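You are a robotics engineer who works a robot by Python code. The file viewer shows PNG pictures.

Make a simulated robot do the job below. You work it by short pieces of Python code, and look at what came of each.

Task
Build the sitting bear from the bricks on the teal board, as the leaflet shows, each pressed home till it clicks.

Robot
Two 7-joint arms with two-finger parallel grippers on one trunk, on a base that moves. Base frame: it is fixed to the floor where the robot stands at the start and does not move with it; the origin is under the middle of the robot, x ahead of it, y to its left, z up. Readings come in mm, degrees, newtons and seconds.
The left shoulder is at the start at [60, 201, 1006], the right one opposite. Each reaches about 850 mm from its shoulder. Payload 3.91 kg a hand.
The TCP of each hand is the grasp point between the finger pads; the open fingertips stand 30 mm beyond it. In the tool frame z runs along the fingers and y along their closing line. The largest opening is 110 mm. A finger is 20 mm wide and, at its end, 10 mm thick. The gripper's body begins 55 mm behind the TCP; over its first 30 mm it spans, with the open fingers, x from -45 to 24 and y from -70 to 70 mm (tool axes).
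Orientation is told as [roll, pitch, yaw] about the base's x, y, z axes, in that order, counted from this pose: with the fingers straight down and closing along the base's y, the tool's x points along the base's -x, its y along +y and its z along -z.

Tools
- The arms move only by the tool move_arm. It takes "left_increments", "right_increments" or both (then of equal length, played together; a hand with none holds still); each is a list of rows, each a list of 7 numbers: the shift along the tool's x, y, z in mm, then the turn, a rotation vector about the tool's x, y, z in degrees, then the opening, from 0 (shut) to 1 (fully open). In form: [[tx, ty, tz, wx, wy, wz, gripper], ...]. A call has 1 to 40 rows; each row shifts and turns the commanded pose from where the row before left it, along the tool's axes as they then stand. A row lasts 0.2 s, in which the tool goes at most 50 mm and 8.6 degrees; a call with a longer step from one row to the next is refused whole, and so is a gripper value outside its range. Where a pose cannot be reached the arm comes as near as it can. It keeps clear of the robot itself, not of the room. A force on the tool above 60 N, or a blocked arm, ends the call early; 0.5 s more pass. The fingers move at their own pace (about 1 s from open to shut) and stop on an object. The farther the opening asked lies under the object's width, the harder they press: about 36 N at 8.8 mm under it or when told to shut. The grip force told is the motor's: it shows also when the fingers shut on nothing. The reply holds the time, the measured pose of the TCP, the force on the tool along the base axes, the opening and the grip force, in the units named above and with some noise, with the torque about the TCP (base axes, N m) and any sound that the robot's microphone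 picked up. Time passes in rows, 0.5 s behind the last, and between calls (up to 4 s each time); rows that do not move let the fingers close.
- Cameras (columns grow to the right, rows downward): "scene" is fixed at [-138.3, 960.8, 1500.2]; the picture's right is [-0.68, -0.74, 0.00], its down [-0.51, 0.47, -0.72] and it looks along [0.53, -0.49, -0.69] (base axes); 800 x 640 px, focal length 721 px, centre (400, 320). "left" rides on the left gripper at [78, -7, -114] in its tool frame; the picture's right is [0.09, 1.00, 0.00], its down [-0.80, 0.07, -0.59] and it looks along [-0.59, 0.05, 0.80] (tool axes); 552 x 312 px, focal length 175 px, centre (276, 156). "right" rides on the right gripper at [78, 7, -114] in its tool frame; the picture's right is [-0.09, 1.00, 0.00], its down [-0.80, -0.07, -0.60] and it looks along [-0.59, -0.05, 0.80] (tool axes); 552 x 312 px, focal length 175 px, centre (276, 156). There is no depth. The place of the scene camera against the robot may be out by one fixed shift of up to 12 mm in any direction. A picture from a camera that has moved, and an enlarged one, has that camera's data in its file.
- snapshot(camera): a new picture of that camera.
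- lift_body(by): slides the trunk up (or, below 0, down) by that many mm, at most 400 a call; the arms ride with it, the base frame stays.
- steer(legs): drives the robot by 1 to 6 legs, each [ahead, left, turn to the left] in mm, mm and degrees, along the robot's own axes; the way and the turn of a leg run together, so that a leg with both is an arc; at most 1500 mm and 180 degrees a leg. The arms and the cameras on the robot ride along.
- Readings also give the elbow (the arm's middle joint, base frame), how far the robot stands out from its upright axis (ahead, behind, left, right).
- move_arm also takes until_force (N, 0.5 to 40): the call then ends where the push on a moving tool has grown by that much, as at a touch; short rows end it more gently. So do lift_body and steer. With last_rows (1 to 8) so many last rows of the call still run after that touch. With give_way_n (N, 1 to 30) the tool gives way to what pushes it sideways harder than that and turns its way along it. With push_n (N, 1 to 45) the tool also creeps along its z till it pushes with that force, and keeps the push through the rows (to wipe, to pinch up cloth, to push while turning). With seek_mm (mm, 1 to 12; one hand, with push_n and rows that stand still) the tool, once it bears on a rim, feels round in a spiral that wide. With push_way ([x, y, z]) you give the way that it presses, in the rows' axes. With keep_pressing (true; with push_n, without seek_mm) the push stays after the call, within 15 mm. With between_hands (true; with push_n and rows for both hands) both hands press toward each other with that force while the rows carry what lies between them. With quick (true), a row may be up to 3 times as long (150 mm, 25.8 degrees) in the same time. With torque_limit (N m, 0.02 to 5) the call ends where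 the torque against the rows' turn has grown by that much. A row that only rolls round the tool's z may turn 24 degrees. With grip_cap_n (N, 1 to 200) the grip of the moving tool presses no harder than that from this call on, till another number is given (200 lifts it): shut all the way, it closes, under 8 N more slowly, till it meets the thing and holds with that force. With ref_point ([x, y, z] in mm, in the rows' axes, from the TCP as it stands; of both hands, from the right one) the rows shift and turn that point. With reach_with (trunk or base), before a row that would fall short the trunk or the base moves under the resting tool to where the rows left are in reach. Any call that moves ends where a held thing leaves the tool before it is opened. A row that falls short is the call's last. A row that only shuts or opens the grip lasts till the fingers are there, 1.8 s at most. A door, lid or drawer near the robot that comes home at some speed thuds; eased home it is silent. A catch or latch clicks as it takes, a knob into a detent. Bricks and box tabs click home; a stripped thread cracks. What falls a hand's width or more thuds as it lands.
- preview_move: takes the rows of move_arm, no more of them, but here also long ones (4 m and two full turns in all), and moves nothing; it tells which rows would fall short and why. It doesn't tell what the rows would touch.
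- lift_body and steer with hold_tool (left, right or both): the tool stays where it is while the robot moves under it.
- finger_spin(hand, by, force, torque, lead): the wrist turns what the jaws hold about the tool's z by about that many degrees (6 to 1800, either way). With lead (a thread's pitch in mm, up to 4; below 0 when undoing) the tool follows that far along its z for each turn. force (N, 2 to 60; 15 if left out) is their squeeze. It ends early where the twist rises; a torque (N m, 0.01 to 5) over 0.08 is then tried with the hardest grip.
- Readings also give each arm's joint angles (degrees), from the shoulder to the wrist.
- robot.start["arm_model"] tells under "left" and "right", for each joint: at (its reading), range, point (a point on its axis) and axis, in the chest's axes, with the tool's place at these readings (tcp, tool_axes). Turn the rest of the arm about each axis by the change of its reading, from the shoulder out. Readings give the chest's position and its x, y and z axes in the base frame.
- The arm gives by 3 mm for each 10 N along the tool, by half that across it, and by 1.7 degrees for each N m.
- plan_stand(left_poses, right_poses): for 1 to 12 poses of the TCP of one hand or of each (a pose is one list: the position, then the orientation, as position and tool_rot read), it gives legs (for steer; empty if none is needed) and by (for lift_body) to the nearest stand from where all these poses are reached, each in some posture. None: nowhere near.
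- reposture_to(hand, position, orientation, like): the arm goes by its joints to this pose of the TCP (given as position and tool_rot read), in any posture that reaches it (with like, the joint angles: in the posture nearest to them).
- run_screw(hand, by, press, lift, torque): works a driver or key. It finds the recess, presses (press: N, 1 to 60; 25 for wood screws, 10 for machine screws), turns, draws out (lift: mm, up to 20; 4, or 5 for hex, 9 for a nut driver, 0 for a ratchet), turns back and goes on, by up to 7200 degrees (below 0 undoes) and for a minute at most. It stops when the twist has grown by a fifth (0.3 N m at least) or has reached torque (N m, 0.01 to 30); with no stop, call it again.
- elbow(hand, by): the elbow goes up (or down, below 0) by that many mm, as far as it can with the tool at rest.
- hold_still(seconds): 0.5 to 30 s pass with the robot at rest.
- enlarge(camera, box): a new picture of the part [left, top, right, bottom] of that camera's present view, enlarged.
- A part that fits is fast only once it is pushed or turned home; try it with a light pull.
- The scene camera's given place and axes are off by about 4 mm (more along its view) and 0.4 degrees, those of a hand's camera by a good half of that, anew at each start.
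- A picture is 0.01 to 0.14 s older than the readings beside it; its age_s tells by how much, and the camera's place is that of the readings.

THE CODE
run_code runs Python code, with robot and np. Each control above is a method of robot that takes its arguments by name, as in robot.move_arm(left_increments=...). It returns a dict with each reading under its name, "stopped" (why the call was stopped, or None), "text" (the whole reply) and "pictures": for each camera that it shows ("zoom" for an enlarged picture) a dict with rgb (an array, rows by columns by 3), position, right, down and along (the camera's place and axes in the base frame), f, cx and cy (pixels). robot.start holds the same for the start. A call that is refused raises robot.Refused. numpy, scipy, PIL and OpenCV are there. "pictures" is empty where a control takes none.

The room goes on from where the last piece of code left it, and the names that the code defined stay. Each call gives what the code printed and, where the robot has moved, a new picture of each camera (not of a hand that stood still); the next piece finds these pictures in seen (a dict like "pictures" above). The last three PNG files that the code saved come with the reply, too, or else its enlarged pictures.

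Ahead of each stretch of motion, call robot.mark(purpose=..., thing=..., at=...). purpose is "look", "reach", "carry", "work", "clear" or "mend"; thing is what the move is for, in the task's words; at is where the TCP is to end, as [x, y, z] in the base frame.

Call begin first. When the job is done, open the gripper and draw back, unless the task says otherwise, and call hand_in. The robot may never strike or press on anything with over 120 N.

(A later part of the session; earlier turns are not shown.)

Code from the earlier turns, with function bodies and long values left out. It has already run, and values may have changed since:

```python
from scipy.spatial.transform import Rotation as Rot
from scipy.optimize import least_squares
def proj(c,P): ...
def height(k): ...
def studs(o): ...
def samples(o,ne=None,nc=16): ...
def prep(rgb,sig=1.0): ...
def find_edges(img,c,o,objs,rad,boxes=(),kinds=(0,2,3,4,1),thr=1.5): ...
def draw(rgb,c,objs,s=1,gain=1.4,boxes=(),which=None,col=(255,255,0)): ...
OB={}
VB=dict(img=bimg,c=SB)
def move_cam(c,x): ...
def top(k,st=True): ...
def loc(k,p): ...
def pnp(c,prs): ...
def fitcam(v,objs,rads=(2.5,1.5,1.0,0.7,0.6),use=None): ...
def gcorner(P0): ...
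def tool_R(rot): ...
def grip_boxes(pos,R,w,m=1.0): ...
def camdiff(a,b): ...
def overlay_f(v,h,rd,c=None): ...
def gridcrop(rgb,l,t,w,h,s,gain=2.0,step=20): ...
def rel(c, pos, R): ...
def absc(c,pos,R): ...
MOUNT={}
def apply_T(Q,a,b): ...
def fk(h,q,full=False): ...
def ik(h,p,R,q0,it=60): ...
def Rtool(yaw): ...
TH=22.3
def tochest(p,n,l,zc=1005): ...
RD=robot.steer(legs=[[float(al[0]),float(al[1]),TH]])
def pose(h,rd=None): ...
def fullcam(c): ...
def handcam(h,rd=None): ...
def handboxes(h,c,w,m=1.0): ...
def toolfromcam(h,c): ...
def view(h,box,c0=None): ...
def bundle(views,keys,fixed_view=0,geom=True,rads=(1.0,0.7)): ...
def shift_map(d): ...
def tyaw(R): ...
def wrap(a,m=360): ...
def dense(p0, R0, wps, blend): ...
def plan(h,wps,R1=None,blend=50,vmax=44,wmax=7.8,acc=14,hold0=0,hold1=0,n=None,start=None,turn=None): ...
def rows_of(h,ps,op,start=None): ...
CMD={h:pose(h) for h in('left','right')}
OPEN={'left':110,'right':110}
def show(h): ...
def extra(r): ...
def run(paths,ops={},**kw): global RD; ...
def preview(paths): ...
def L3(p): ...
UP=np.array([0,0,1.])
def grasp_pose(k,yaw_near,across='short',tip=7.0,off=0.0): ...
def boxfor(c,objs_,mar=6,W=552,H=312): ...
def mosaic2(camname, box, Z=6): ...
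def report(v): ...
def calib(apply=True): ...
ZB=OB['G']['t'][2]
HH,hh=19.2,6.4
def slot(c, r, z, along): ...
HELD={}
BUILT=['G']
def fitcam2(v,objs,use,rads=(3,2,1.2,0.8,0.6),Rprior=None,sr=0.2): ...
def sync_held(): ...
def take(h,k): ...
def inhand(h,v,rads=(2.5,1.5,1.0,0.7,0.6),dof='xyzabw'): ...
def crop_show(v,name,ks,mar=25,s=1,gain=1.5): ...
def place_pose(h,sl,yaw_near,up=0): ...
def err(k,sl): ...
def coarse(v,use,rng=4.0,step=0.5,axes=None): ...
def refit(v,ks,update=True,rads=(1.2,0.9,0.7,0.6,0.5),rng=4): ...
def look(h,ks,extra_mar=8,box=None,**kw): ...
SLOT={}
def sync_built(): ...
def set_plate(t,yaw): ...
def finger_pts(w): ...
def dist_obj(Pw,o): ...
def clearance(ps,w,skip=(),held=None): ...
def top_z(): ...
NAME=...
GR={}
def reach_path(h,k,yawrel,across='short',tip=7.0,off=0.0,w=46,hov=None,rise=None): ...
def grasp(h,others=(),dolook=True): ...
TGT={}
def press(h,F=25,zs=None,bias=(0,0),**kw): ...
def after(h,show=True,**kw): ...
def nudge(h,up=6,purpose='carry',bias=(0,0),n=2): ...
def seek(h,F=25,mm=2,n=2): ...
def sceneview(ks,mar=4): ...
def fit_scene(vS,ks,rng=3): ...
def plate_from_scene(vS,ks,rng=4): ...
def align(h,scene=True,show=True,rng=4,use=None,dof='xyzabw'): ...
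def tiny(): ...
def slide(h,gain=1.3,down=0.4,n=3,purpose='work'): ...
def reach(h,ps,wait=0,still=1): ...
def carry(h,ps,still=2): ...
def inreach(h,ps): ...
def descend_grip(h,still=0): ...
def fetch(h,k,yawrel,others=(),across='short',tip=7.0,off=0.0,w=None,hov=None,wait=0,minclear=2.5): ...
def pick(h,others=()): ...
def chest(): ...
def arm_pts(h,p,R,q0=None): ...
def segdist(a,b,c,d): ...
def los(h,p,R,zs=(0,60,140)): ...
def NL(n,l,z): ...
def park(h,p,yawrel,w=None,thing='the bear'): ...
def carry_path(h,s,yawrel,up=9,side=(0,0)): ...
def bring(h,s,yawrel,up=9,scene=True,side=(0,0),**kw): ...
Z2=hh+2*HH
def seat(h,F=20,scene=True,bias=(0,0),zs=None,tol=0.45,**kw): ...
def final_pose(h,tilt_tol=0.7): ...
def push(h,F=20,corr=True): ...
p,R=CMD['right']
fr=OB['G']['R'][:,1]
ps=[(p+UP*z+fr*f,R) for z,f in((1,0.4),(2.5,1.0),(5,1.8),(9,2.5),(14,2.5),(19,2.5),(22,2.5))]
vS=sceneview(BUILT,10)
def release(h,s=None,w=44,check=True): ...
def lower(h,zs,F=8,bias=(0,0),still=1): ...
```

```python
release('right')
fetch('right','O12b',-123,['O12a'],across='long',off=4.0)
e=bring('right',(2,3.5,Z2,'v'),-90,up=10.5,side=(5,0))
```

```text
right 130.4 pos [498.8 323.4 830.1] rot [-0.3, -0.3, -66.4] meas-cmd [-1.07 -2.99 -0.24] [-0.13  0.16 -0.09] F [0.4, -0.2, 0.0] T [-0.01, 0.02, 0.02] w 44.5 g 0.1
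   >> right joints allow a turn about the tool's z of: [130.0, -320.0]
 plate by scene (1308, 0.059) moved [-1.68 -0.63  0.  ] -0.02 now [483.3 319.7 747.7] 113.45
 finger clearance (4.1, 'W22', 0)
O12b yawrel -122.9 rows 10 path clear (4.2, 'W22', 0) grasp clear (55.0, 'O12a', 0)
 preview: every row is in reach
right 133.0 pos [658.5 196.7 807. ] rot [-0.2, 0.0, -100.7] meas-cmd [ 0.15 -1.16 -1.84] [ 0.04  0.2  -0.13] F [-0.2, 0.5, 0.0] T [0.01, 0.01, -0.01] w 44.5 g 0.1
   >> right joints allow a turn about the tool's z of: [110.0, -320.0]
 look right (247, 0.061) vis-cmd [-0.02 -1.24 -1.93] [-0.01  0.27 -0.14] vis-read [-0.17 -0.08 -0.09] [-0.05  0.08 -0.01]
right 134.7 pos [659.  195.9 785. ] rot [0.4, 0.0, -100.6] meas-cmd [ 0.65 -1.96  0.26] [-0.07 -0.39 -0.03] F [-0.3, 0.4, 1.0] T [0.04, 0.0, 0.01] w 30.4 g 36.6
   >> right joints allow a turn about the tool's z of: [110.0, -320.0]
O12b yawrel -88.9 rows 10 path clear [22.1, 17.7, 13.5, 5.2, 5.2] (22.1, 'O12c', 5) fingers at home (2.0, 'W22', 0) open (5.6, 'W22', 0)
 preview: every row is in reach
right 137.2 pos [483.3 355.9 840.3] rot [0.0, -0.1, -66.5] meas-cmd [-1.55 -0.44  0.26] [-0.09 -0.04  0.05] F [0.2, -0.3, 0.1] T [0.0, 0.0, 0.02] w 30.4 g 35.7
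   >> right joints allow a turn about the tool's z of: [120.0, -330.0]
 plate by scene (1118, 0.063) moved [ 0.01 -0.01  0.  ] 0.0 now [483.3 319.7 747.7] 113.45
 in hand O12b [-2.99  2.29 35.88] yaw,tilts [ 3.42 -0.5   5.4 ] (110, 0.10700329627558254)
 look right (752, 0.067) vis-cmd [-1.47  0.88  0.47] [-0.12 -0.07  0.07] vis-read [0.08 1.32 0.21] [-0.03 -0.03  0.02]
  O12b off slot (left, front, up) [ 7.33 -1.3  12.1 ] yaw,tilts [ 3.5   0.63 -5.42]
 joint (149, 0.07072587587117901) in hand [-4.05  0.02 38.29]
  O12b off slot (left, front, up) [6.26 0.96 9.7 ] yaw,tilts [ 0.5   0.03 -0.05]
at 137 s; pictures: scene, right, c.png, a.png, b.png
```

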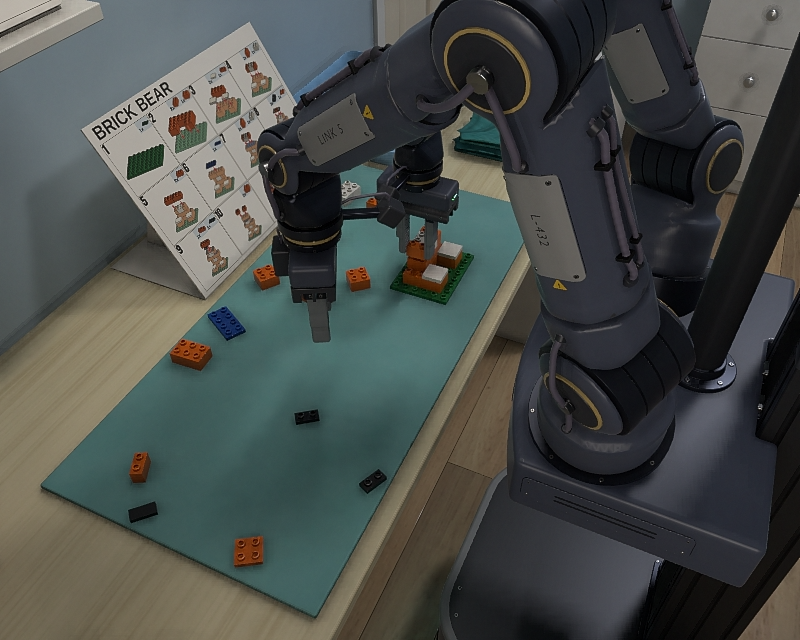

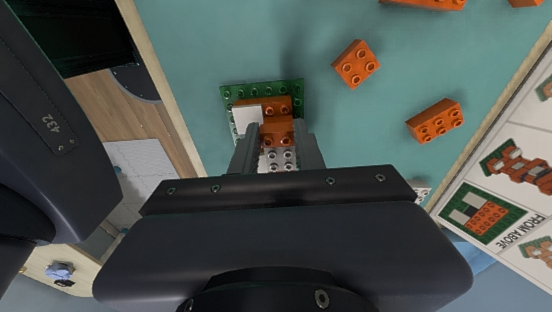

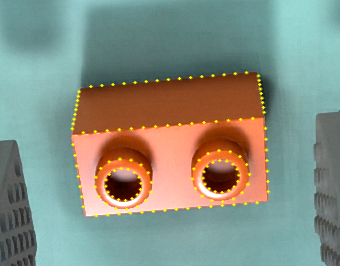

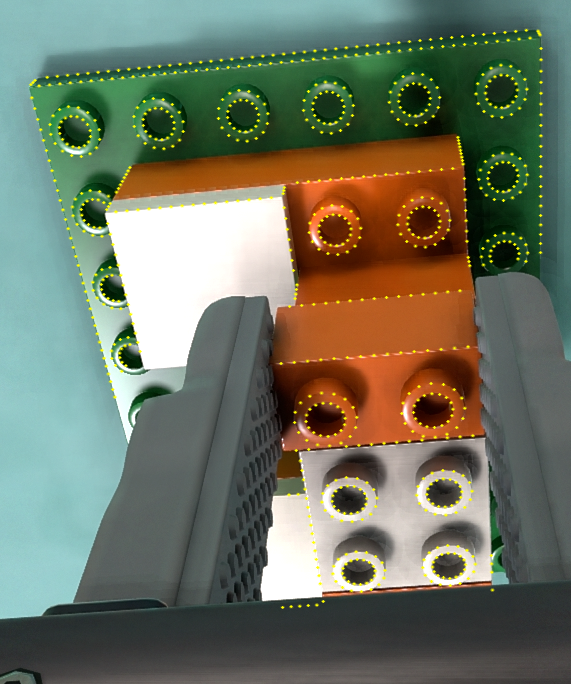

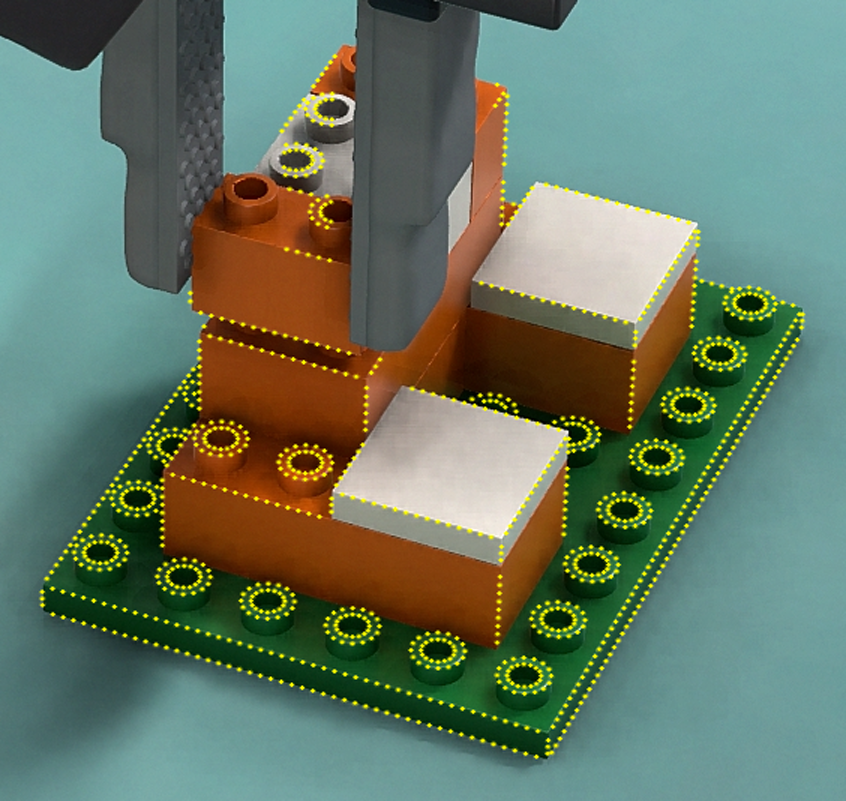

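```python
def fit_held(h,views,toolpose,rads,sig=(2,0.2,1.0,0.5,1.0,0.6)):
    k,tr0,Rr0=HELD[h];t,R=toolpose;o=OB[k];P,_,_=samples(o);objs=list(OB.values())
    Rn=np.round(Rr0);tn=np.array([tr0[0],0,tr0[2]])
    x=np.r_[tr0-tn,np.degrees(Rot.from_matrix(Rr0@Rn.T).as_rotvec())];x[1]=0;x[3:]=np.clip(x[3:],-1.5,1.5)
    def app(x): return R@Rot.from_rotvec(np.radians(x[3:])).as_matrix()@Rn,t+R@(tn+x[:3])
    for rad in rads:
        o['R'],o['t']=app(x)
        obs=[(v['c'],)+find_edges(v['img'],v['c'],o,objs,rad,v.get('boxes',())) for v in views];fs=max(rad/4,0.12)
        def res(x):
            Rr,tt=app(x);out=[]
            for c,idx,E,n,w in obs:
                if len(idx): out.append(((proj(c,P[idx]@Rr.T+tt)-E)*n).sum(1)/(c['f']/((tt-c['t'])@c['R'][2]))*w)
            r=np.concatenate(out);r=np.sign(r)*fs*np.sqrt(np.log1p((r/fs)**2))
            return np.r_[r,0.15*x/np.array(sig)]
        s=least_squares(res,x);x=s.x
    o['R'],o['t']=app(x);HELD[h]=(k,R.T@(o['t']-t),R.T@o['R'])
    return len(s.fun)-6,round(float(np.median(np.abs(s.fun[:-6]))),3),HELD[h][1].round(2),x[3:].round(2)
def refit(v,ks,update=True,rads=(1.2,0.9,0.7,0.6,0.5),rng=4):
    h=v['h'];v['held']={}
    if h in HELD:
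        k=HELD[h][0];t,R=toolfromcam(h,v['c']);OB[k]['t']=t+R@HELD[h][1];OB[k]['R']=R@HELD[h][2]
        if HFIT.get(h)!=k:
            d=coarse(v,[OB[k]],3,0.4,axes=np.array([R[:,0],0*R[:,0]]));HELD[h]=(k,HELD[h][1]+R.T@d,HELD[h][2])
            print(' in hand',k,fit_held(h,[v],(t,R),(1.2,1.0,0.8,0.6,0.5)))
        v['held']={k:HELD[h][1:]}
    use=[OB[k] for k in ks]
    d=coarse(v,use,rng);v['c']=dict(v['c'],t=v['c']['t']-d)
    r=fitcam2(v,list(OB.values()),use,rads=rads,Rprior=MOUNT[h]['R']@pose(h)[1].T)
    t,R=toolfromcam(h,v['c'])
    print(' look',h,r,'vis-cmd',(t-CMD[h][0]).round(2),'vis-read',(t-pose(h)[0]).round(2),np.degrees(Rot.from_matrix(R@pose(h)[1].T).as_rotvec()).round(2))
    if update: CMD[h]=(t,R);sync_held()
    return v
HFIT={}
def align(h,scene=True,show=True,rng=4,use=None):
    k=HELD[h][0];sync_held();ks=use or BUILT;views=[]
    if scene: vS=sceneview(BUILT+[k]);plate_from_scene(vS,BUILT)
    v=look(h,ks,rng=rng);sl=slot(*TGT[h][0])
    if scene:
        vS['boxes'][:5]=handboxes('left',absc(MOUNT['left'],*CMD['left']),RD['left_width'],1.0)
        vS['boxes'][5:10]=handboxes('right',absc(MOUNT['right'],*CMD['right']),RD['right_width'],1.0)
    print(' joint',fit_held(h,[v,vS] if scene else [v],CMD[h],(1,.7,.5)));HFIT[h]=k;e=err(k,sl)
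    if show:
        crop_show(v,'a.png',ks+[k],5,1)
        if scene: crop_show(vS,'b.png',BUILT+[k],5,1.3)
    else: tiny()
    return e
e=align('right');print(clearance([final_pose('right')],30.4,('O12b',)))
```

```text
plate by scene (1120, 0.063) moved [-0. -0.  0.] 0.0 now [483.3 319.7 747.7] 113.45
 in hand O12b (106, 0.076, array([-3.81,  0.03, 37.7 ]), array([ 0.09, -0.16, -0.12]))
 look right (752, 0.066) vis-cmd [ 0.01 -0.    0.  ] vis-read [0.09 1.31 0.21] [-0.02 -0.03  0.02]
 joint (145, 0.072, array([-4.09, -0.08, 38.38]), array([ 0.23,  0.14, -0.21]))
  O12b off slot (left, front, up) [6.22 1.06 9.61] yaw,tilts [ 0.27 -0.01  0.22]
(2.1, 'W22', 0)
at 137 s; pictures: a.png, b.png
```

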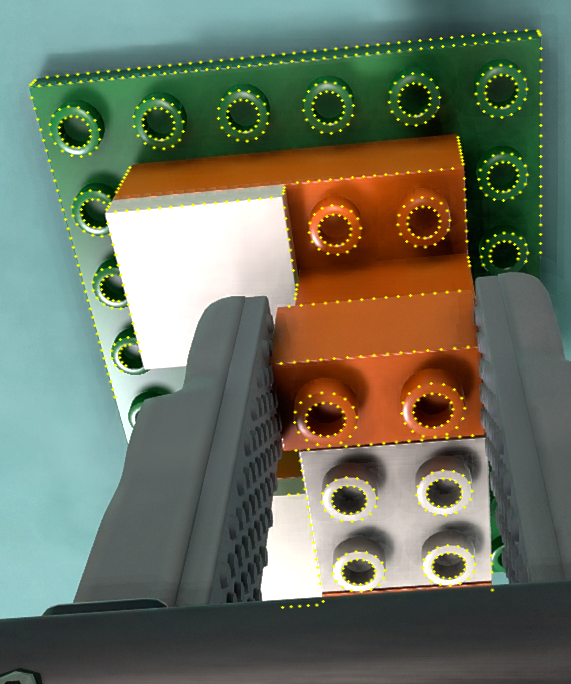

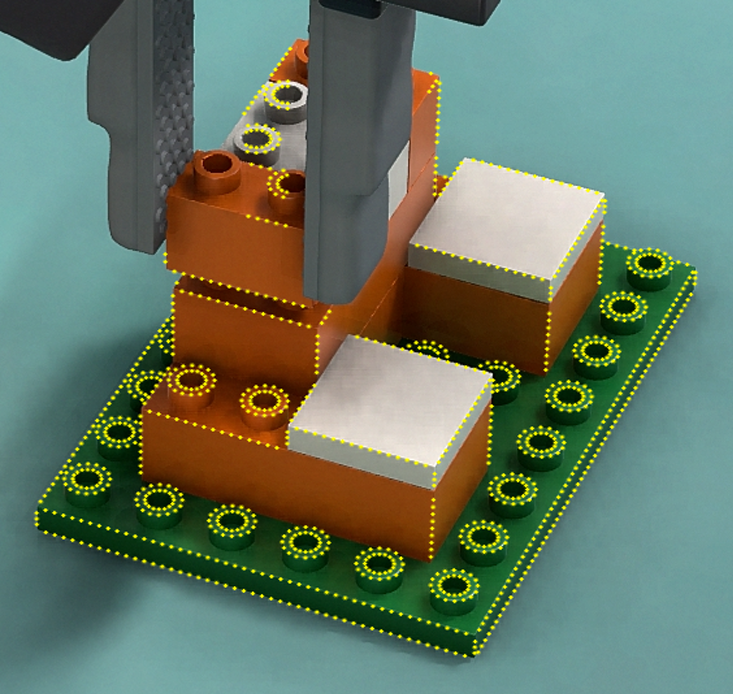

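```python
def sceneview(ks,mar=4):
    c=dict(VB['c'],f=720.6,cx=400.,cy=320.)
    v=mosaic2('scene',boxfor(c,[OB[k] for k in ks],mar,800,640));v['c']=dict(v['c'],R=c['R'],t=c['t'])
    v['boxes']=sum([handboxes(h,absc(MOUNT[h],*CMD[h]),RD[h+'_width'],1.5) for h in('left','right')],[])
    for h in('left','right'):
        t,R=CMD[h];v['boxes']+=[(R,t,[-48,-75,-130],[28,75,-60]),(R,t,[-45,-45,-260],[45,45,-120]),(R,t,[68,-24,-150],[105,24,-108])]
    return v
seat('right',F=18,zs=[7.2,6.1,5.1,4.3,3.6,2.9])
```

```text
right 139.0 pos [486.8 350.8 833.9] rot [0.0, -0.1, -66.5] meas-cmd [-0.06 -1.14  0.1 ] [0.02 0.03 0.26] F [0.2, -0.8, 1.6] T [-0.01, -0.02, -0.01] w 30.4 g 36.2
   >> right joints allow a turn about the tool's z of: [120.0, -330.0]
 plate by scene (1134, 0.061) moved [0.01 0.14 0.  ] 0.03 now [483.3 319.8 747.7] 113.47
 look right (803, 0.075) vis-cmd [0.04 0.17 0.35] vis-read [0.1  1.31 0.26] [-0.07 -0.1   0.03]
 joint (181, 0.053, array([-3.98, -0.11, 38.32]), array([ 0.29,  0.28, -0.18]))
  O12b off slot (left, front, up) [ 0.08 -0.07  3.32] yaw,tilts [ 0.24 -0.08  0.23]
right 141.0 pos [487.  351.4 830.2] rot [0.1, -0.1, -66.5] meas-cmd [ 0.1  -0.71  8.84] [ 0.11  0.01 -0.03] F [-0.3, 0.3, 2.1] T [0.04, -0.02, -0.01] w 30.4 g 35.7
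STOPPED stopped in row 7 (right hand): the force on the tool changed by as much as was asked; the commanded pose now lies on the row's line, as far along as the tool got
   >> right joints allow a turn about the tool's z of: [120.0, -330.0] | heard: click | stopped in row 7 (right hand): the force on the tool changed by as much as was asked; the commanded pose now lies on the row's line, as far along as the tool got
 plate by scene (1132, 0.06) moved [0.33 0.19 0.  ] 0.05 now [483.7 320.  747.7] 113.53
 look right (765, 0.077) vis-cmd [0.22 0.78 0.62] vis-read [0.22 0.78 0.62] [ 0.   -0.05  0.02]
 joint (137, 0.074, array([-4.52, -0.08, 38.32]), array([ 0.21, -0.98, -0.22]))
  O12b off slot (left, front, up) [-0.53 -0.12 -0.03] yaw,tilts [0.22 1.1  0.06]
CLICK True
at 141 s; pictures: scene, right, z.png, a.png, b.png
```

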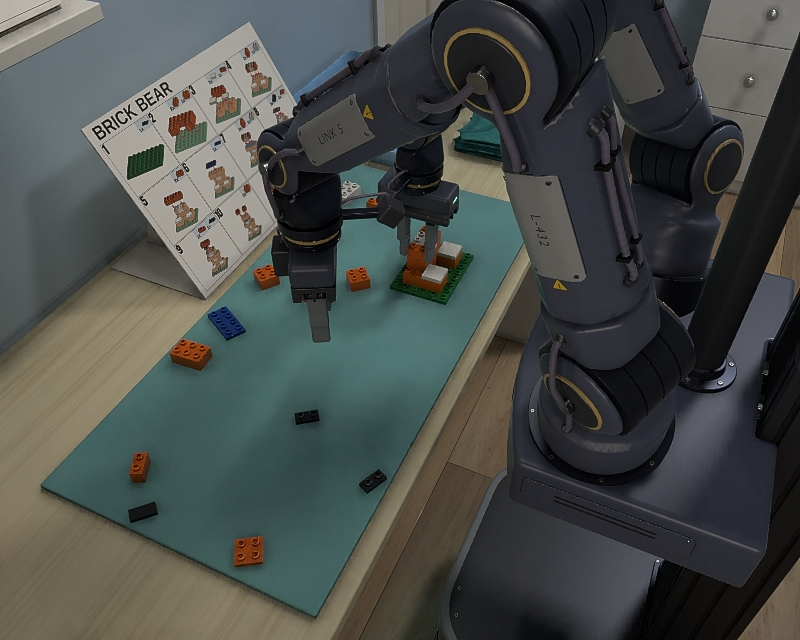

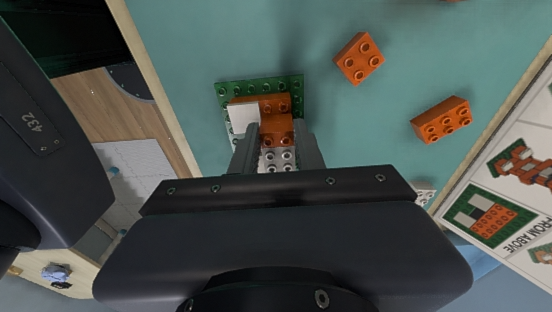

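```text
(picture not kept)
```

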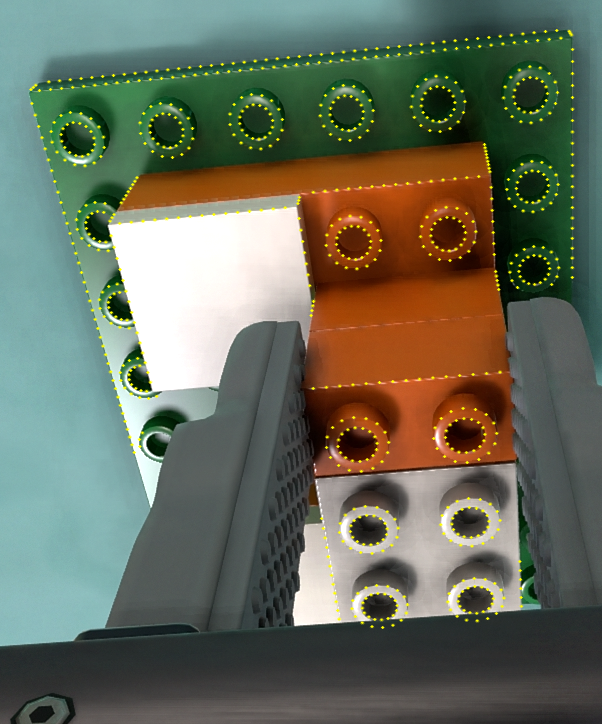

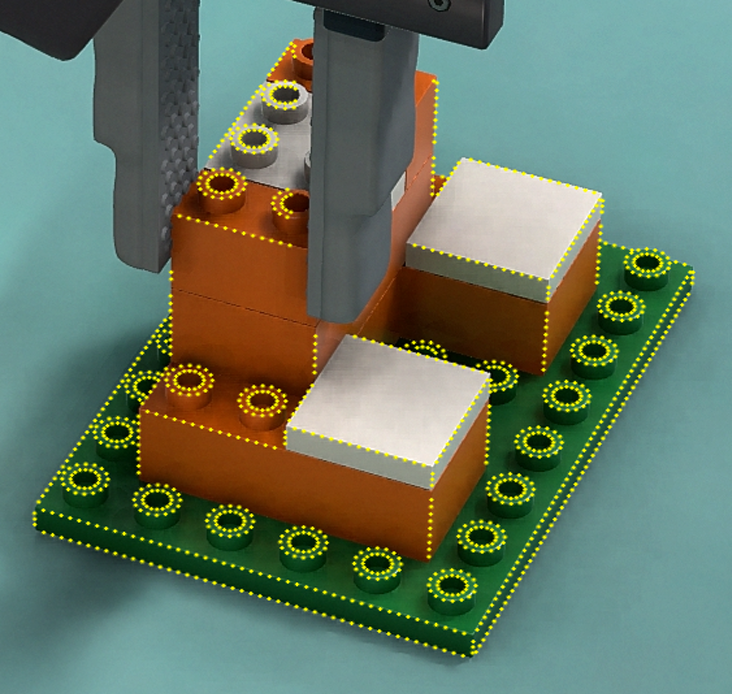

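```python
Z3=hh+3*HH
release('right')
fetch('right','O23a',-142,[],across='short',off=8.0)
e=bring('right',(5,3.5,Z3,'u'),-90,up=10)
```

```text
right 142.2 pos [487.9 348.  829. ] rot [0.1, -0.1, -66.5] meas-cmd [ 0.68 -4.18 -2.75] [-0.    0.05 -0.02] F [0.1, 0.2, -0.1] T [0.04, -0.02, 0.02] w 44.3 g 0.0
   >> right joints allow a turn about the tool's z of: [120.0, -330.0]
 plate by scene (1250, 0.059) moved [ 0.42 -0.54  0.  ] -0.03 now [484.1 319.5 747.7] 113.5
 finger clearance (6.0, 'O12b', 0)
O23a yawrel -142.4 rows 11 path clear (6.0, 'O12b', 0) grasp clear (71.6, 'O24c', 0)
 preview: every row is in reach
right 144.8 pos [678.5 406.3 807.1] rot [0.0, 0.2, -120.1] meas-cmd [ 1.1  -2.14 -1.74] [ 0.17 -0.1   0.03] F [-0.2, -0.1, 0.0] T [-0.02, -0.01, 0.03] w 44.3 g 0.1
   >> right joints allow a turn about the tool's z of: [50.0, -350.0]
 look right (297, 0.056) vis-cmd [ 2.08 -1.52 -0.46] vis-read [0.98 0.63 1.27] [ 0.01 -0.09 -0.24]
right 146.7 pos [676.8 406.5 783.7] rot [-0.1, -0.5, -120.4] meas-cmd [-0.6  -1.94 -1.04] [-0.38  0.34 -0.27] F [0.2, -0.1, 0.5] T [0.01, 0.0, 0.01] w 30.5 g 36.0
   >> right joints allow a turn about the tool's z of: [50.0, -350.0]
O23a yawrel -88.8 rows 11 path clear [46.9, 30.5, 26.2, 13.9, 6.6] (46.9, 'O12c', 6) fingers at home (3.8, 'W22', 0) open (8.8, 'W22', 0)
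 preview: every row is in reach
right 149.4 pos [502.  310.5 859.3] rot [-0.2, -0.3, -66.6] meas-cmd [-3.13 -0.69  0.56] [-0.35  0.06 -0.1 ] F [0.7, 0.8, 0.1] T [-0.01, -0.01, 0.02] w 30.5 g 36.3
   >> right joints allow a turn about the tool's z of: [130.0, -320.0]
 plate by scene (1266, 0.061) moved [0.01 0.01 0.  ] 0.02 now [484.1 319.5 747.7] 113.52
 in hand O23a (259, 0.077, array([-7.4, -0. , 37. ]), array([-0.,  0., -0.]))
 look right (1166, 0.089) vis-cmd [-3.09  0.1  -1.21] vis-read [ 0.04  0.79 -1.77] [0.31 0.01 0.22]
 joint (463, 0.095, array([-7.4, -0. , 37. ]), array([-0.,  0., -0.]))
  O23a off slot (left, front, up) [1.91 2.86 8.79] yaw,tilts [0.1  0.01 0.09]
at 149 s; pictures: scene, right, c.png, a.png, b.png
```

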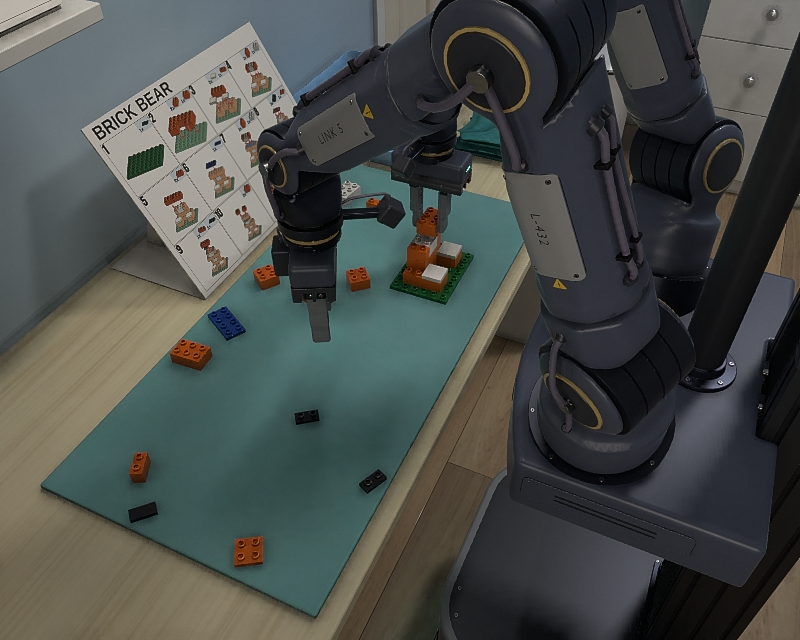

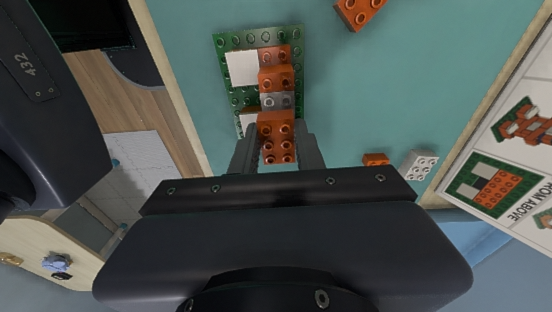

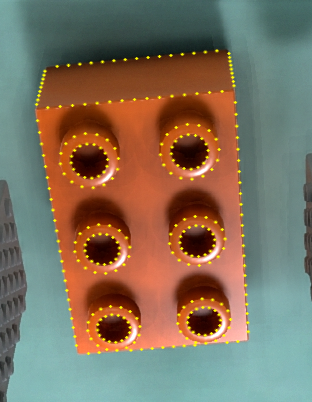

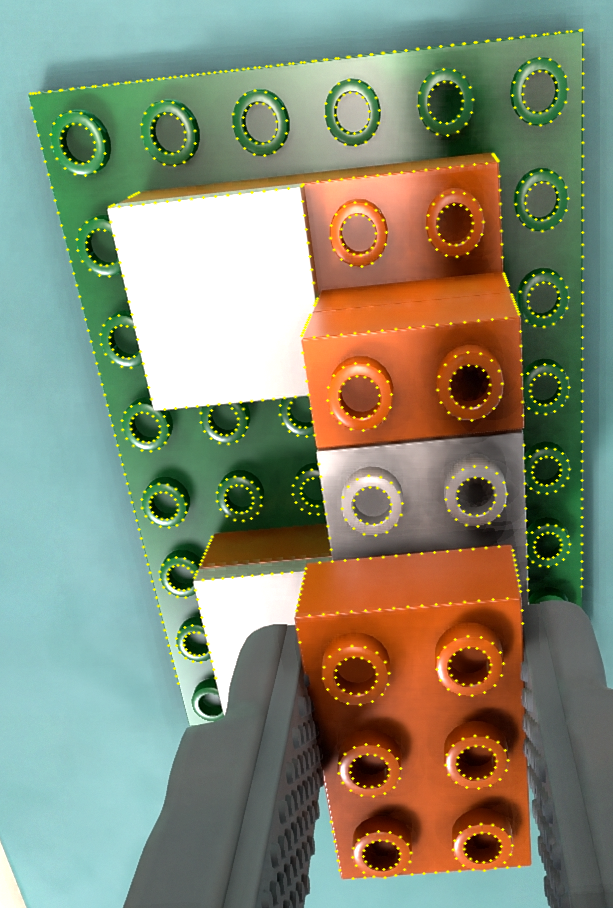

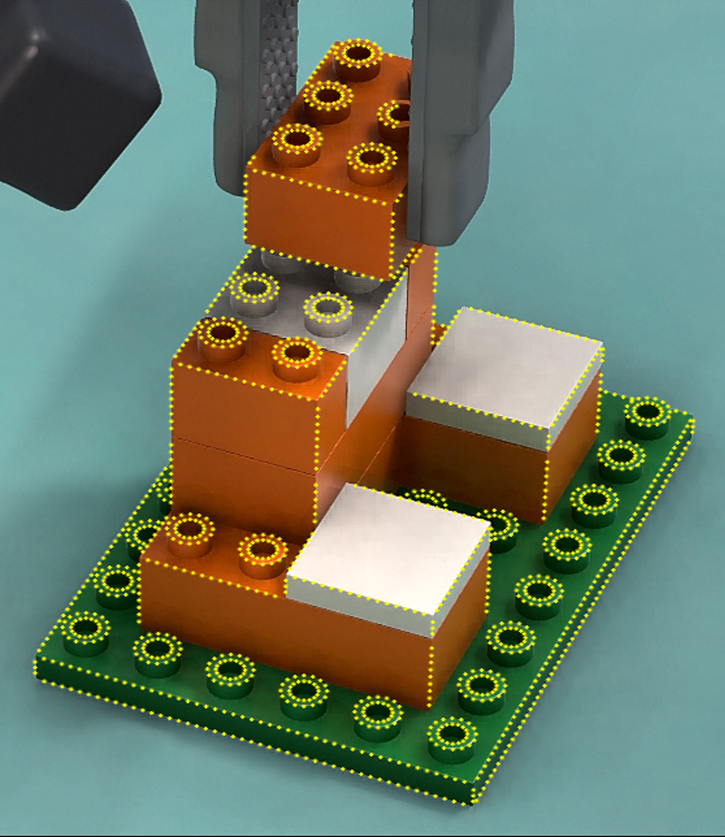

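```python
def fit_held(h,views,toolpose,rads,sig=(2,0.2,1.0,0.5,0.7,0.6)):
    k,tr0,Rr0=HELD[h];t,R=toolpose;o=OB[k];P,_,_=samples(o);objs=list(OB.values())
    Rn=np.round(Rr0);tn=np.array([tr0[0],0,tr0[2]])
    x=np.r_[tr0-tn,np.degrees(Rot.from_matrix(Rr0@Rn.T).as_rotvec())];x[1]=0;x[3:]=np.clip(x[3:],-1.5,1.5)
    def app(x): return R@Rot.from_rotvec(np.radians(x[3:])).as_matrix()@Rn,t+R@(tn+x[:3])
    for rad in rads:
        o['R'],o['t']=app(x)
        obs=[(v['c'],)+find_edges(v['img'],v['c'],o,objs,rad,v.get('boxes',())) for v in views];fs=max(rad/4,0.12)
        def res(dx):
            Rr,tt=app(x+dx);out=[]
            for c,idx,E,n,w in obs:
                if len(idx): out.append(((proj(c,P[idx]@Rr.T+tt)-E)*n).sum(1)/(c['f']/((tt-c['t'])@c['R'][2]))*w)
            r=np.concatenate(out);r=np.sign(r)*fs*np.sqrt(np.log1p((r/fs)**2))
            return np.r_[r,0.15*(x+dx)/np.array(sig)]
        s=least_squares(res,np.zeros(6));x=x+s.x
    o['R'],o['t']=app(x);HELD[h]=(k,R.T@(o['t']-t),R.T@o['R'])
    return len(s.fun)-6,round(float(np.median(np.abs(s.fun[:-6]))),3),HELD[h][1].round(2),x[3:].round(2)
HFIT.clear()
e=align('right',show=False)
if np.hypot(*e[0][:2])<4.5: seat('right',F=20)
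```

```text
plate by scene (1246, 0.061) moved [-0. -0.  0.] -0.0 now [484.1 319.5 747.7] 113.52
 in hand O23a (260, 0.056, array([-7.18,  0.11, 36.71]), array([-0.39,  0.26, -0.24]))
 look right (1165, 0.089) vis-cmd [-0.03  0.02  0.06] vis-read [ 0.01  0.81 -1.71] [ 0.3  -0.01  0.21]
 joint (465, 0.064, array([-7.07,  0.04, 36.6 ]), array([-0.12,  0.34, -0.14]))
  O23a off slot (left, front, up) [2.27 2.83 9.26] yaw,tilts [ 0.24 -0.31 -0.05]
right 151.2 pos [507.6 309.3 853.2] rot [-0.2, -0.3, -66.6] meas-cmd [ 2.09 -1.07  1.87] [-0.3   0.01 -0.21] F [-0.6, 0.5, 0.1] T [0.01, 0.02, -0.02] w 30.5 g 35.7
   >> right joints allow a turn about the tool's z of: [130.0, -320.0]
 plate by scene (1233, 0.059) moved [ 0. -0.  0.] -0.01 now [484.1 319.5 747.7] 113.51
 look right (1120, 0.091) vis-cmd [ 1.62 -0.84  1.07] vis-read [-0.47  0.22 -0.8 ] [0.25 0.02 0.17]
 joint (464, 0.061, array([-7.04,  0.02, 36.57]), array([-0.07,  0.37, -0.1 ]))
  O23a off slot (left, front, up) [-1.42 -1.1   4.1 ] yaw,tilts [ 0.15 -0.31  0.05]
right 152.2 pos [505.4 309.2 851.8] rot [-0.2, -0.3, -66.6] meas-cmd [-0.16 -1.18  0.5 ] [-0.25 -0.02 -0.17] F [0.3, 0.8, 1.0] T [-0.04, -0.02, -0.02] w 30.5 g 35.8
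   >> right joints allow a turn about the tool's z of: [130.0, -320.0]
 plate by scene (1238, 0.06) moved [-0.43  0.46  0.  ] 0.13 now [483.7 319.9 747.7] 113.65
 look right (1119, 0.089) vis-cmd [-0.43  0.47  0.4 ] vis-read [-0.27  1.65 -0.1 ] [ 0.28 -0.    0.15]
 joint (465, 0.06, array([-7.04,  0.03, 36.57]), array([-0.11,  0.38, -0.11]))
  O23a off slot (left, front, up) [-0.01  0.02  3.4 ] yaw,tilts [ 0.02 -0.34 -0.02]
right 154.2 pos [507.  310.4 848.1] rot [-0.1, -0.3, -66.6] meas-cmd [ 1.87 -0.45 11.2 ] [-0.24 -0.09 -0.15] F [0.9, -0.2, 2.6] T [0.0, -0.03, 0.01] w 30.5 g 35.7
STOPPED stopped in row 7 (right hand): the force on the tool changed by as much as was asked; the commanded pose now lies on the row's line, as far along as the tool got
   >> right joints allow a turn about the tool's z of: [130.0, -320.0] | heard: click | stopped in row 7 (right hand): the force on the tool changed by as much as was asked; the commanded pose now lies on the row's line, as far along as the tool got
 plate by scene (1234, 0.055) moved [0.76 0.44 0.  ] 0.03 now [484.4 320.4 747.7] 113.67
 look right (1102, 0.088) vis-cmd [-1.13  0.93  0.15] vis-read [-1.13  0.93  0.15] [ 0.23 -0.02  0.17]
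 joint (428, 0.067, array([-7.06,  0.03, 36.57]), array([-0.12,  0.34, -0.13]))
  O23a off slot (left, front, up) [-0.03 -0.03 -0.05] yaw,tilts [ 0.03 -0.24 -0.13]
CLICK True
at 154 s; pictures: scene, right, z.png, a.png, b.png
```

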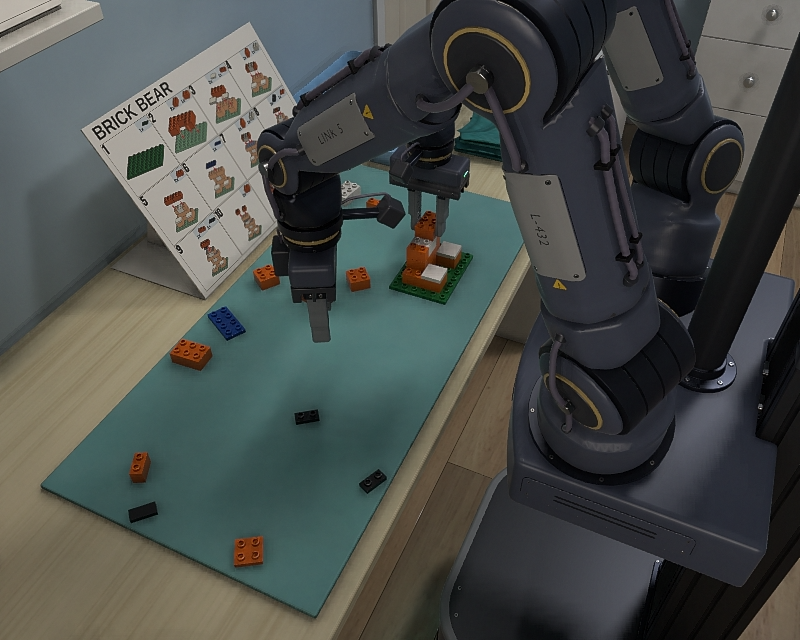

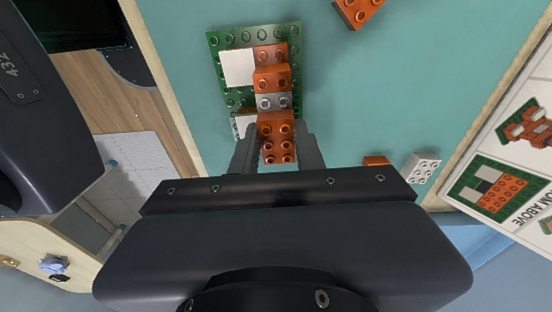

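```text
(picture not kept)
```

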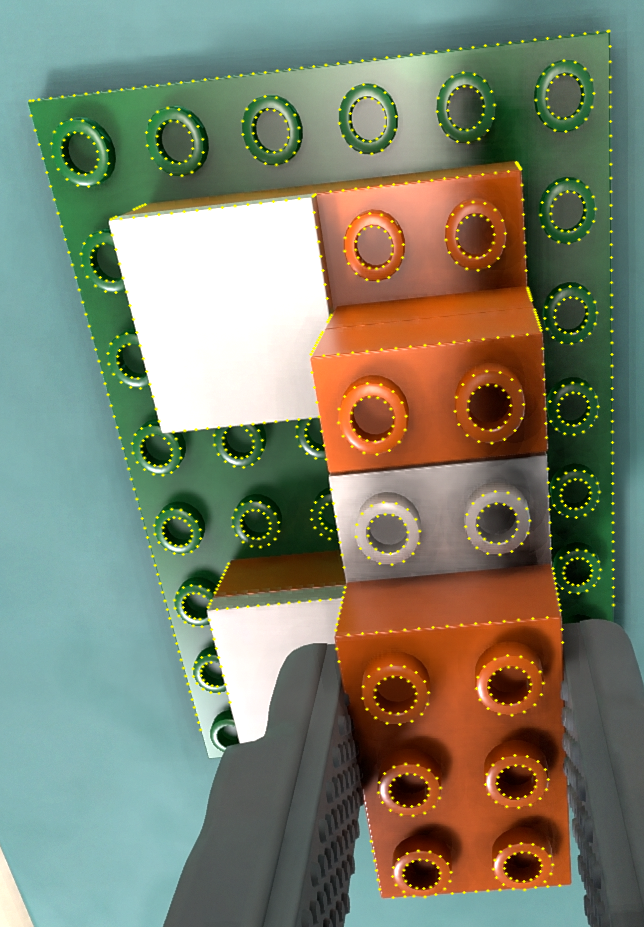

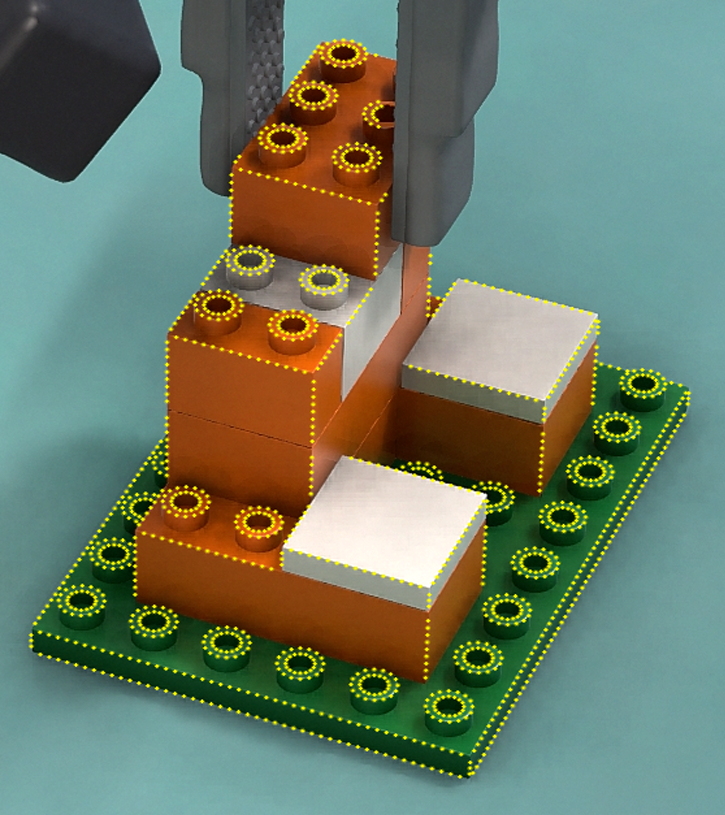

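```python
release('right')
park('right',NL(705,-105,865),-7,w=60,thing='orange 2x3 brick')
def reach_direct(h,k,yawrel,across='short',tip=7.0,off=0.0,w=44,hov=None):
    g=grasp_pose(k,TH+yawrel,across,tip,off);GR[h]=(k,tyaw(g[1]),across,tip,off,w)
    hov=hov or (height(OB[k]['kind'])+4.3+8-tip);e=g[0]+UP*hov
    ps=plan(h,[np.r_[e[:2],max(e[2]+40,ZB+23+30+35)],e],g[1],blend=45,hold1=12,turn=wrap(tyaw(g[1])-TH)-wrap(tyaw(CMD[h][1])-TH))
    print(k,'yawrel',round(tyaw(g[1])-TH,1),'rows',len(ps),'path clear',clearance(ps,max(w,OPEN[h])),'grasp clear',clearance([g],w,(k,)))
    assert inreach(h,ps);reach(h,ps)
reach_direct('left','O23b',4,off=-8.0)
pick('left',['BLUE'])
e=bring('left',(2,3.5,Z3,'u'),-90,up=10.5,side=(5,0))
```

```text
right 155.2 pos [506.2 310.2 849. ] rot [-0.2, -0.3, -66.6] meas-cmd [ 0.33 -1.13 -0.33] [-0.27  0.12 -0.18] F [0.4, 0.8, -1.2] T [0.0, -0.02, 0.01] w 44.4 g 0.1
   >> right joints allow a turn about the tool's z of: [130.0, -320.0]
 plate by scene (1459, 0.065) moved [1.77 0.79 0.  ] -0.62 now [486.2 321.2 747.7] 113.05
 finger clearance (4.2, 'O23a', 0)
park rows 15 (12.2, 'O23a', 0)
 preview: every row is in reach
right 159.0 pos [692.7 168.4 864.6] rot [0.1, 0.0, 15.4] meas-cmd [ 0.58 -1.97 -0.4 ] [0.1  0.03 0.1 ] F [0.1, 0.1, -0.1] T [0.03, 0.01, -0.01] w 60.4 g 0.0
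   >> right joints allow a turn about the tool's z of: [220.0, -190.0]
O23b yawrel 4.3 rows 10 path clear (12.1, 'O23b', 9) grasp clear (27.9, 'BLUE', 0)
 preview: every row is in reach
left 161.4 pos [585.  713.6 805.4] rot [-0.3, 0.3, 26.8] meas-cmd [-1.49  2.62 -3.44] [-0.4   0.13  0.23] F [0.2, 0.4, -0.3] T [0.02, 0.03, -0.01] w 44.0 g 0.0
   >> left joints allow a turn about the tool's z of: [200.0, -180.0]
 look left (696, 0.049) vis-cmd [-1.92  1.23 -2.69] vis-read [-0.43 -1.39  0.75] [0.12 0.16 0.04]
left 163.0 pos [585.8 711.7 784.4] rot [-0.1, 0.0, 26.7] meas-cmd [-0.69  0.72 -0.34] [-0.09 -0.04  0.13] F [1.2, -0.3, -0.5] T [-0.01, 0.04, -0.01] w 30.7 g 36.8
   >> left joints allow a turn about the tool's z of: [200.0, -180.0]
O23b yawrel -89.3 rows 17 path clear [54.4, 37.4, 18.6, 5.2, 5.2] (33.8, 'BLUE', 0) fingers at home (3.9, 'O12b', 0) open (8.0, 'O23a', 0)
 preview: every row is in reach
left 167.0 pos [493.3 346.8 856.6] rot [0.3, -0.1, -66.7] meas-cmd [ 0.6   0.04 -2.64] [ 0.03 -0.32  0.25] F [-0.7, -0.6, 0.1] T [0.03, -0.02, 0.02] w 30.5 g 36.3
   >> left joints allow a turn about the tool's z of: [170.0, -260.0]
 plate by scene (1133, 0.067) moved [-0.    0.02  0.  ] 0.03 now [486.2 321.2 747.7] 113.07
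 in hand O23b (268, 0.052, array([ 7.45,  0.01, 36.74]), array([ 0.26, -0.3 , -0.37]))
 look left (857, 0.066) vis-cmd [ 0.49  1.   -2.63] vis-read [-0.11  0.96  0.  ] [ 0.13 -0.21 -0.07]
 joint (518, 0.072, array([ 7.69, -0.12, 36.46]), array([ 0.46,  0.08, -0.37]))
  O23b off slot (left, front, up) [ 5.35 -1.05  8.4 ] yaw,tilts [ 0.52 -0.02 -0.08]
at 167 s; pictures: scene, right, left, c.png, a.png, b.png
```

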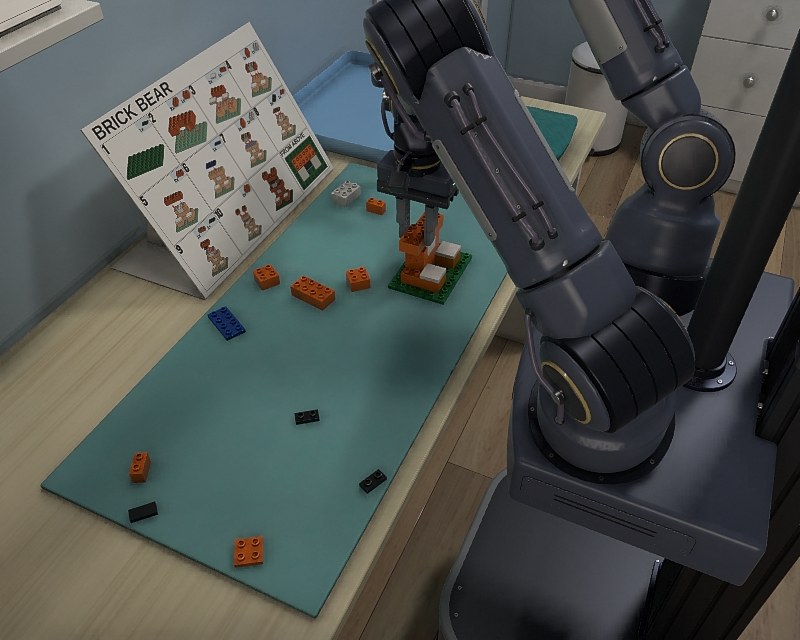

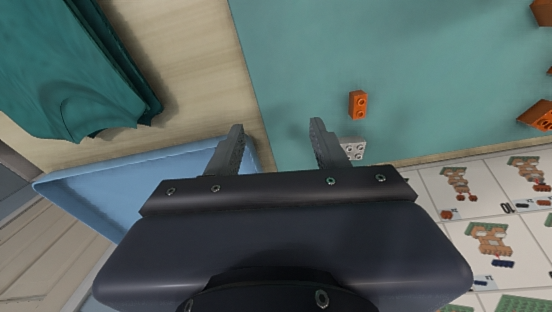

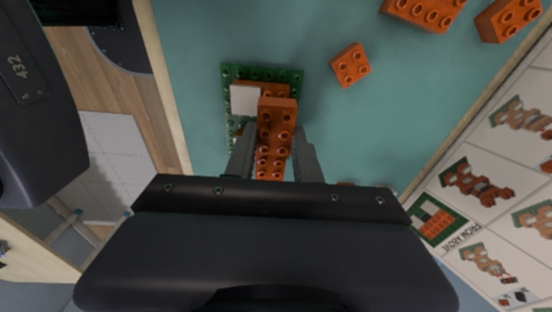

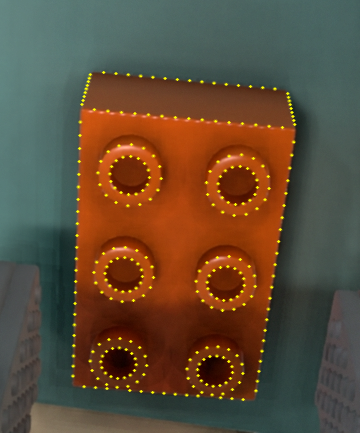

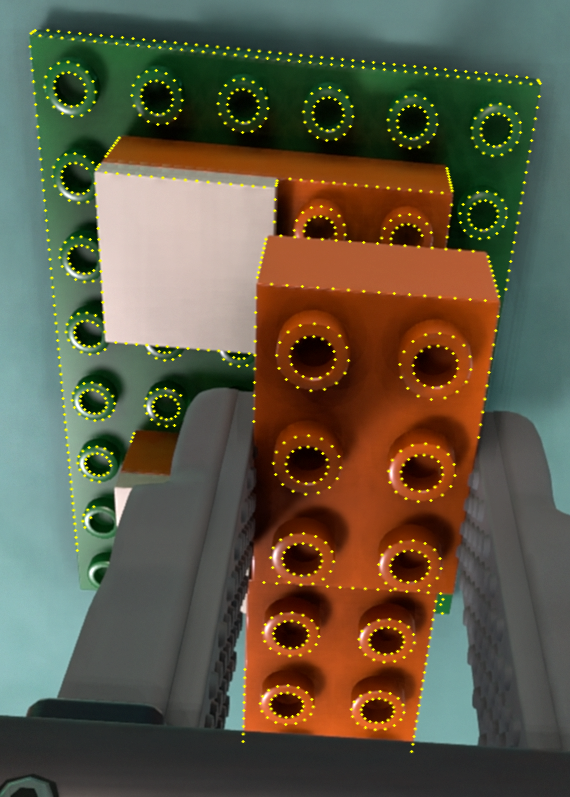

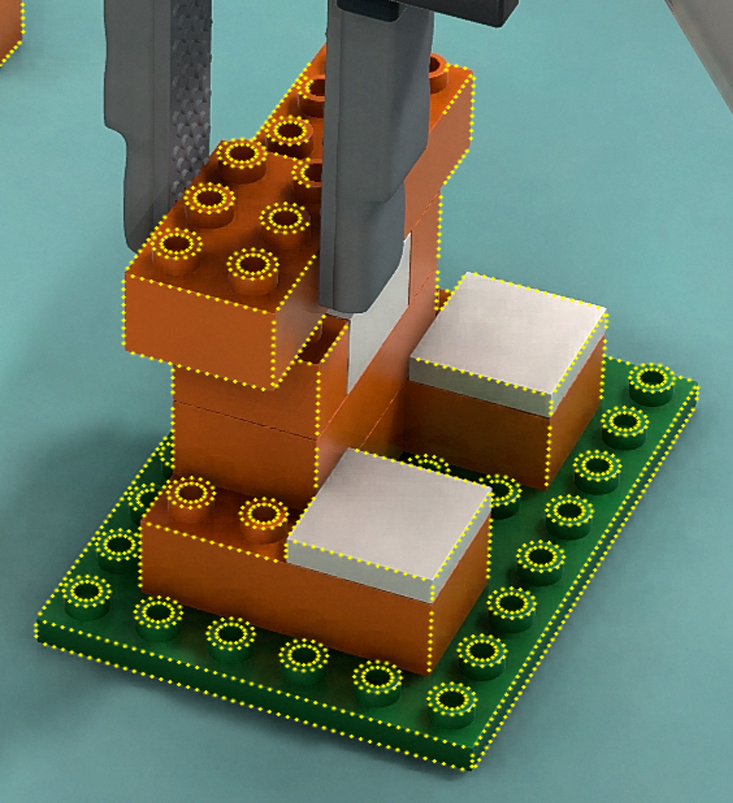

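```python
seat('left',F=20,zs=[6.8,5.8,4.9,4.1,3.4,2.7])
```

```text
left 168.9 pos [494.5 340.2 851. ] rot [0.3, 0.1, -67.3] meas-cmd [ 0.24 -2.2   0.1 ] [ 0.06  0.29 -0.  ] F [-0.3, 0.1, -0.8] T [0.02, -0.01, -0.07] w 30.5 g 35.9
   >> left joints allow a turn about the tool's z of: [170.0, -260.0]
 plate by scene (1136, 0.064) moved [ 0.24 -0.58  0.  ] 0.03 now [486.4 320.6 747.7] 113.1
 look left (905, 0.075) vis-cmd [ 0.17 -0.38  1.32] vis-read [-0.07  1.82  1.22] [-0.01 -0.19  0.01]
 joint (517, 0.064, array([ 7.64, -0.09, 36.54]), array([ 0.48, -0.03, -0.35]))
  O23b off slot (left, front, up) [ 0.2  -0.01  3.95] yaw,tilts [-0.05  0.02  0.  ]
left 171.3 pos [495.2 339.5 848.5] rot [0.3, 0.1, -67.3] meas-cmd [ 0.7  -2.34  9.88] [ 0.01  0.19 -0.01] F [-0.4, 0.4, -1.4] T [0.01, -0.01, 0.06] w 30.5 g 35.6
STOPPED stopped in row 8 (left hand): the force on the tool changed by as much as was asked; the commanded pose now lies on the row's line, as far along as the tool got
   >> left joints allow a turn about the tool's z of: [170.0, -260.0] | heard: click | stopped in row 8 (left hand): the force on the tool changed by as much as was asked; the commanded pose now lies on the row's line, as far along as the tool got
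 plate by scene (1132, 0.062) moved [ 0.54 -0.2   0.  ] 0.17 now [487.  320.4 747.7] 113.27
 look left (876, 0.071) vis-cmd [-0.27  2.31 -0.07] vis-read [-0.27  2.31 -0.07] [-0.01 -0.17  0.04]
 joint (500, 0.071, array([ 7.63, -0.1 , 36.6 ]), array([ 0.47,  0.09, -0.29]))
  O23b off slot (left, front, up) [ 0.17 -0.03  0.1 ] yaw,tilts [-0.24 -0.11  0.02]
CLICK True
at 171 s; pictures: scene, left, z.png, a.png, b.png
```

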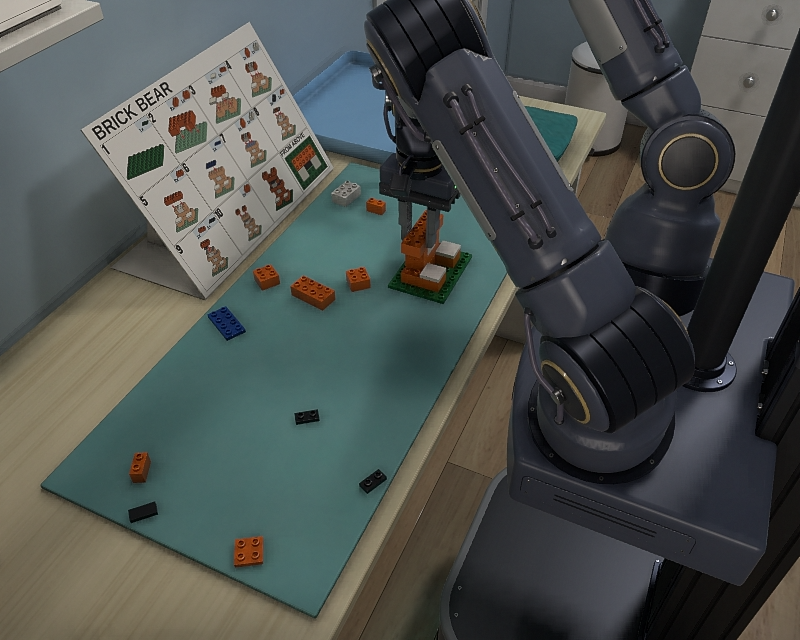

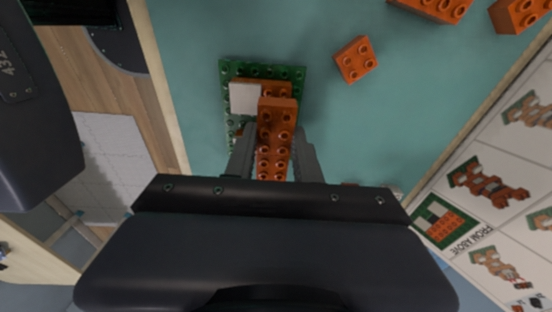

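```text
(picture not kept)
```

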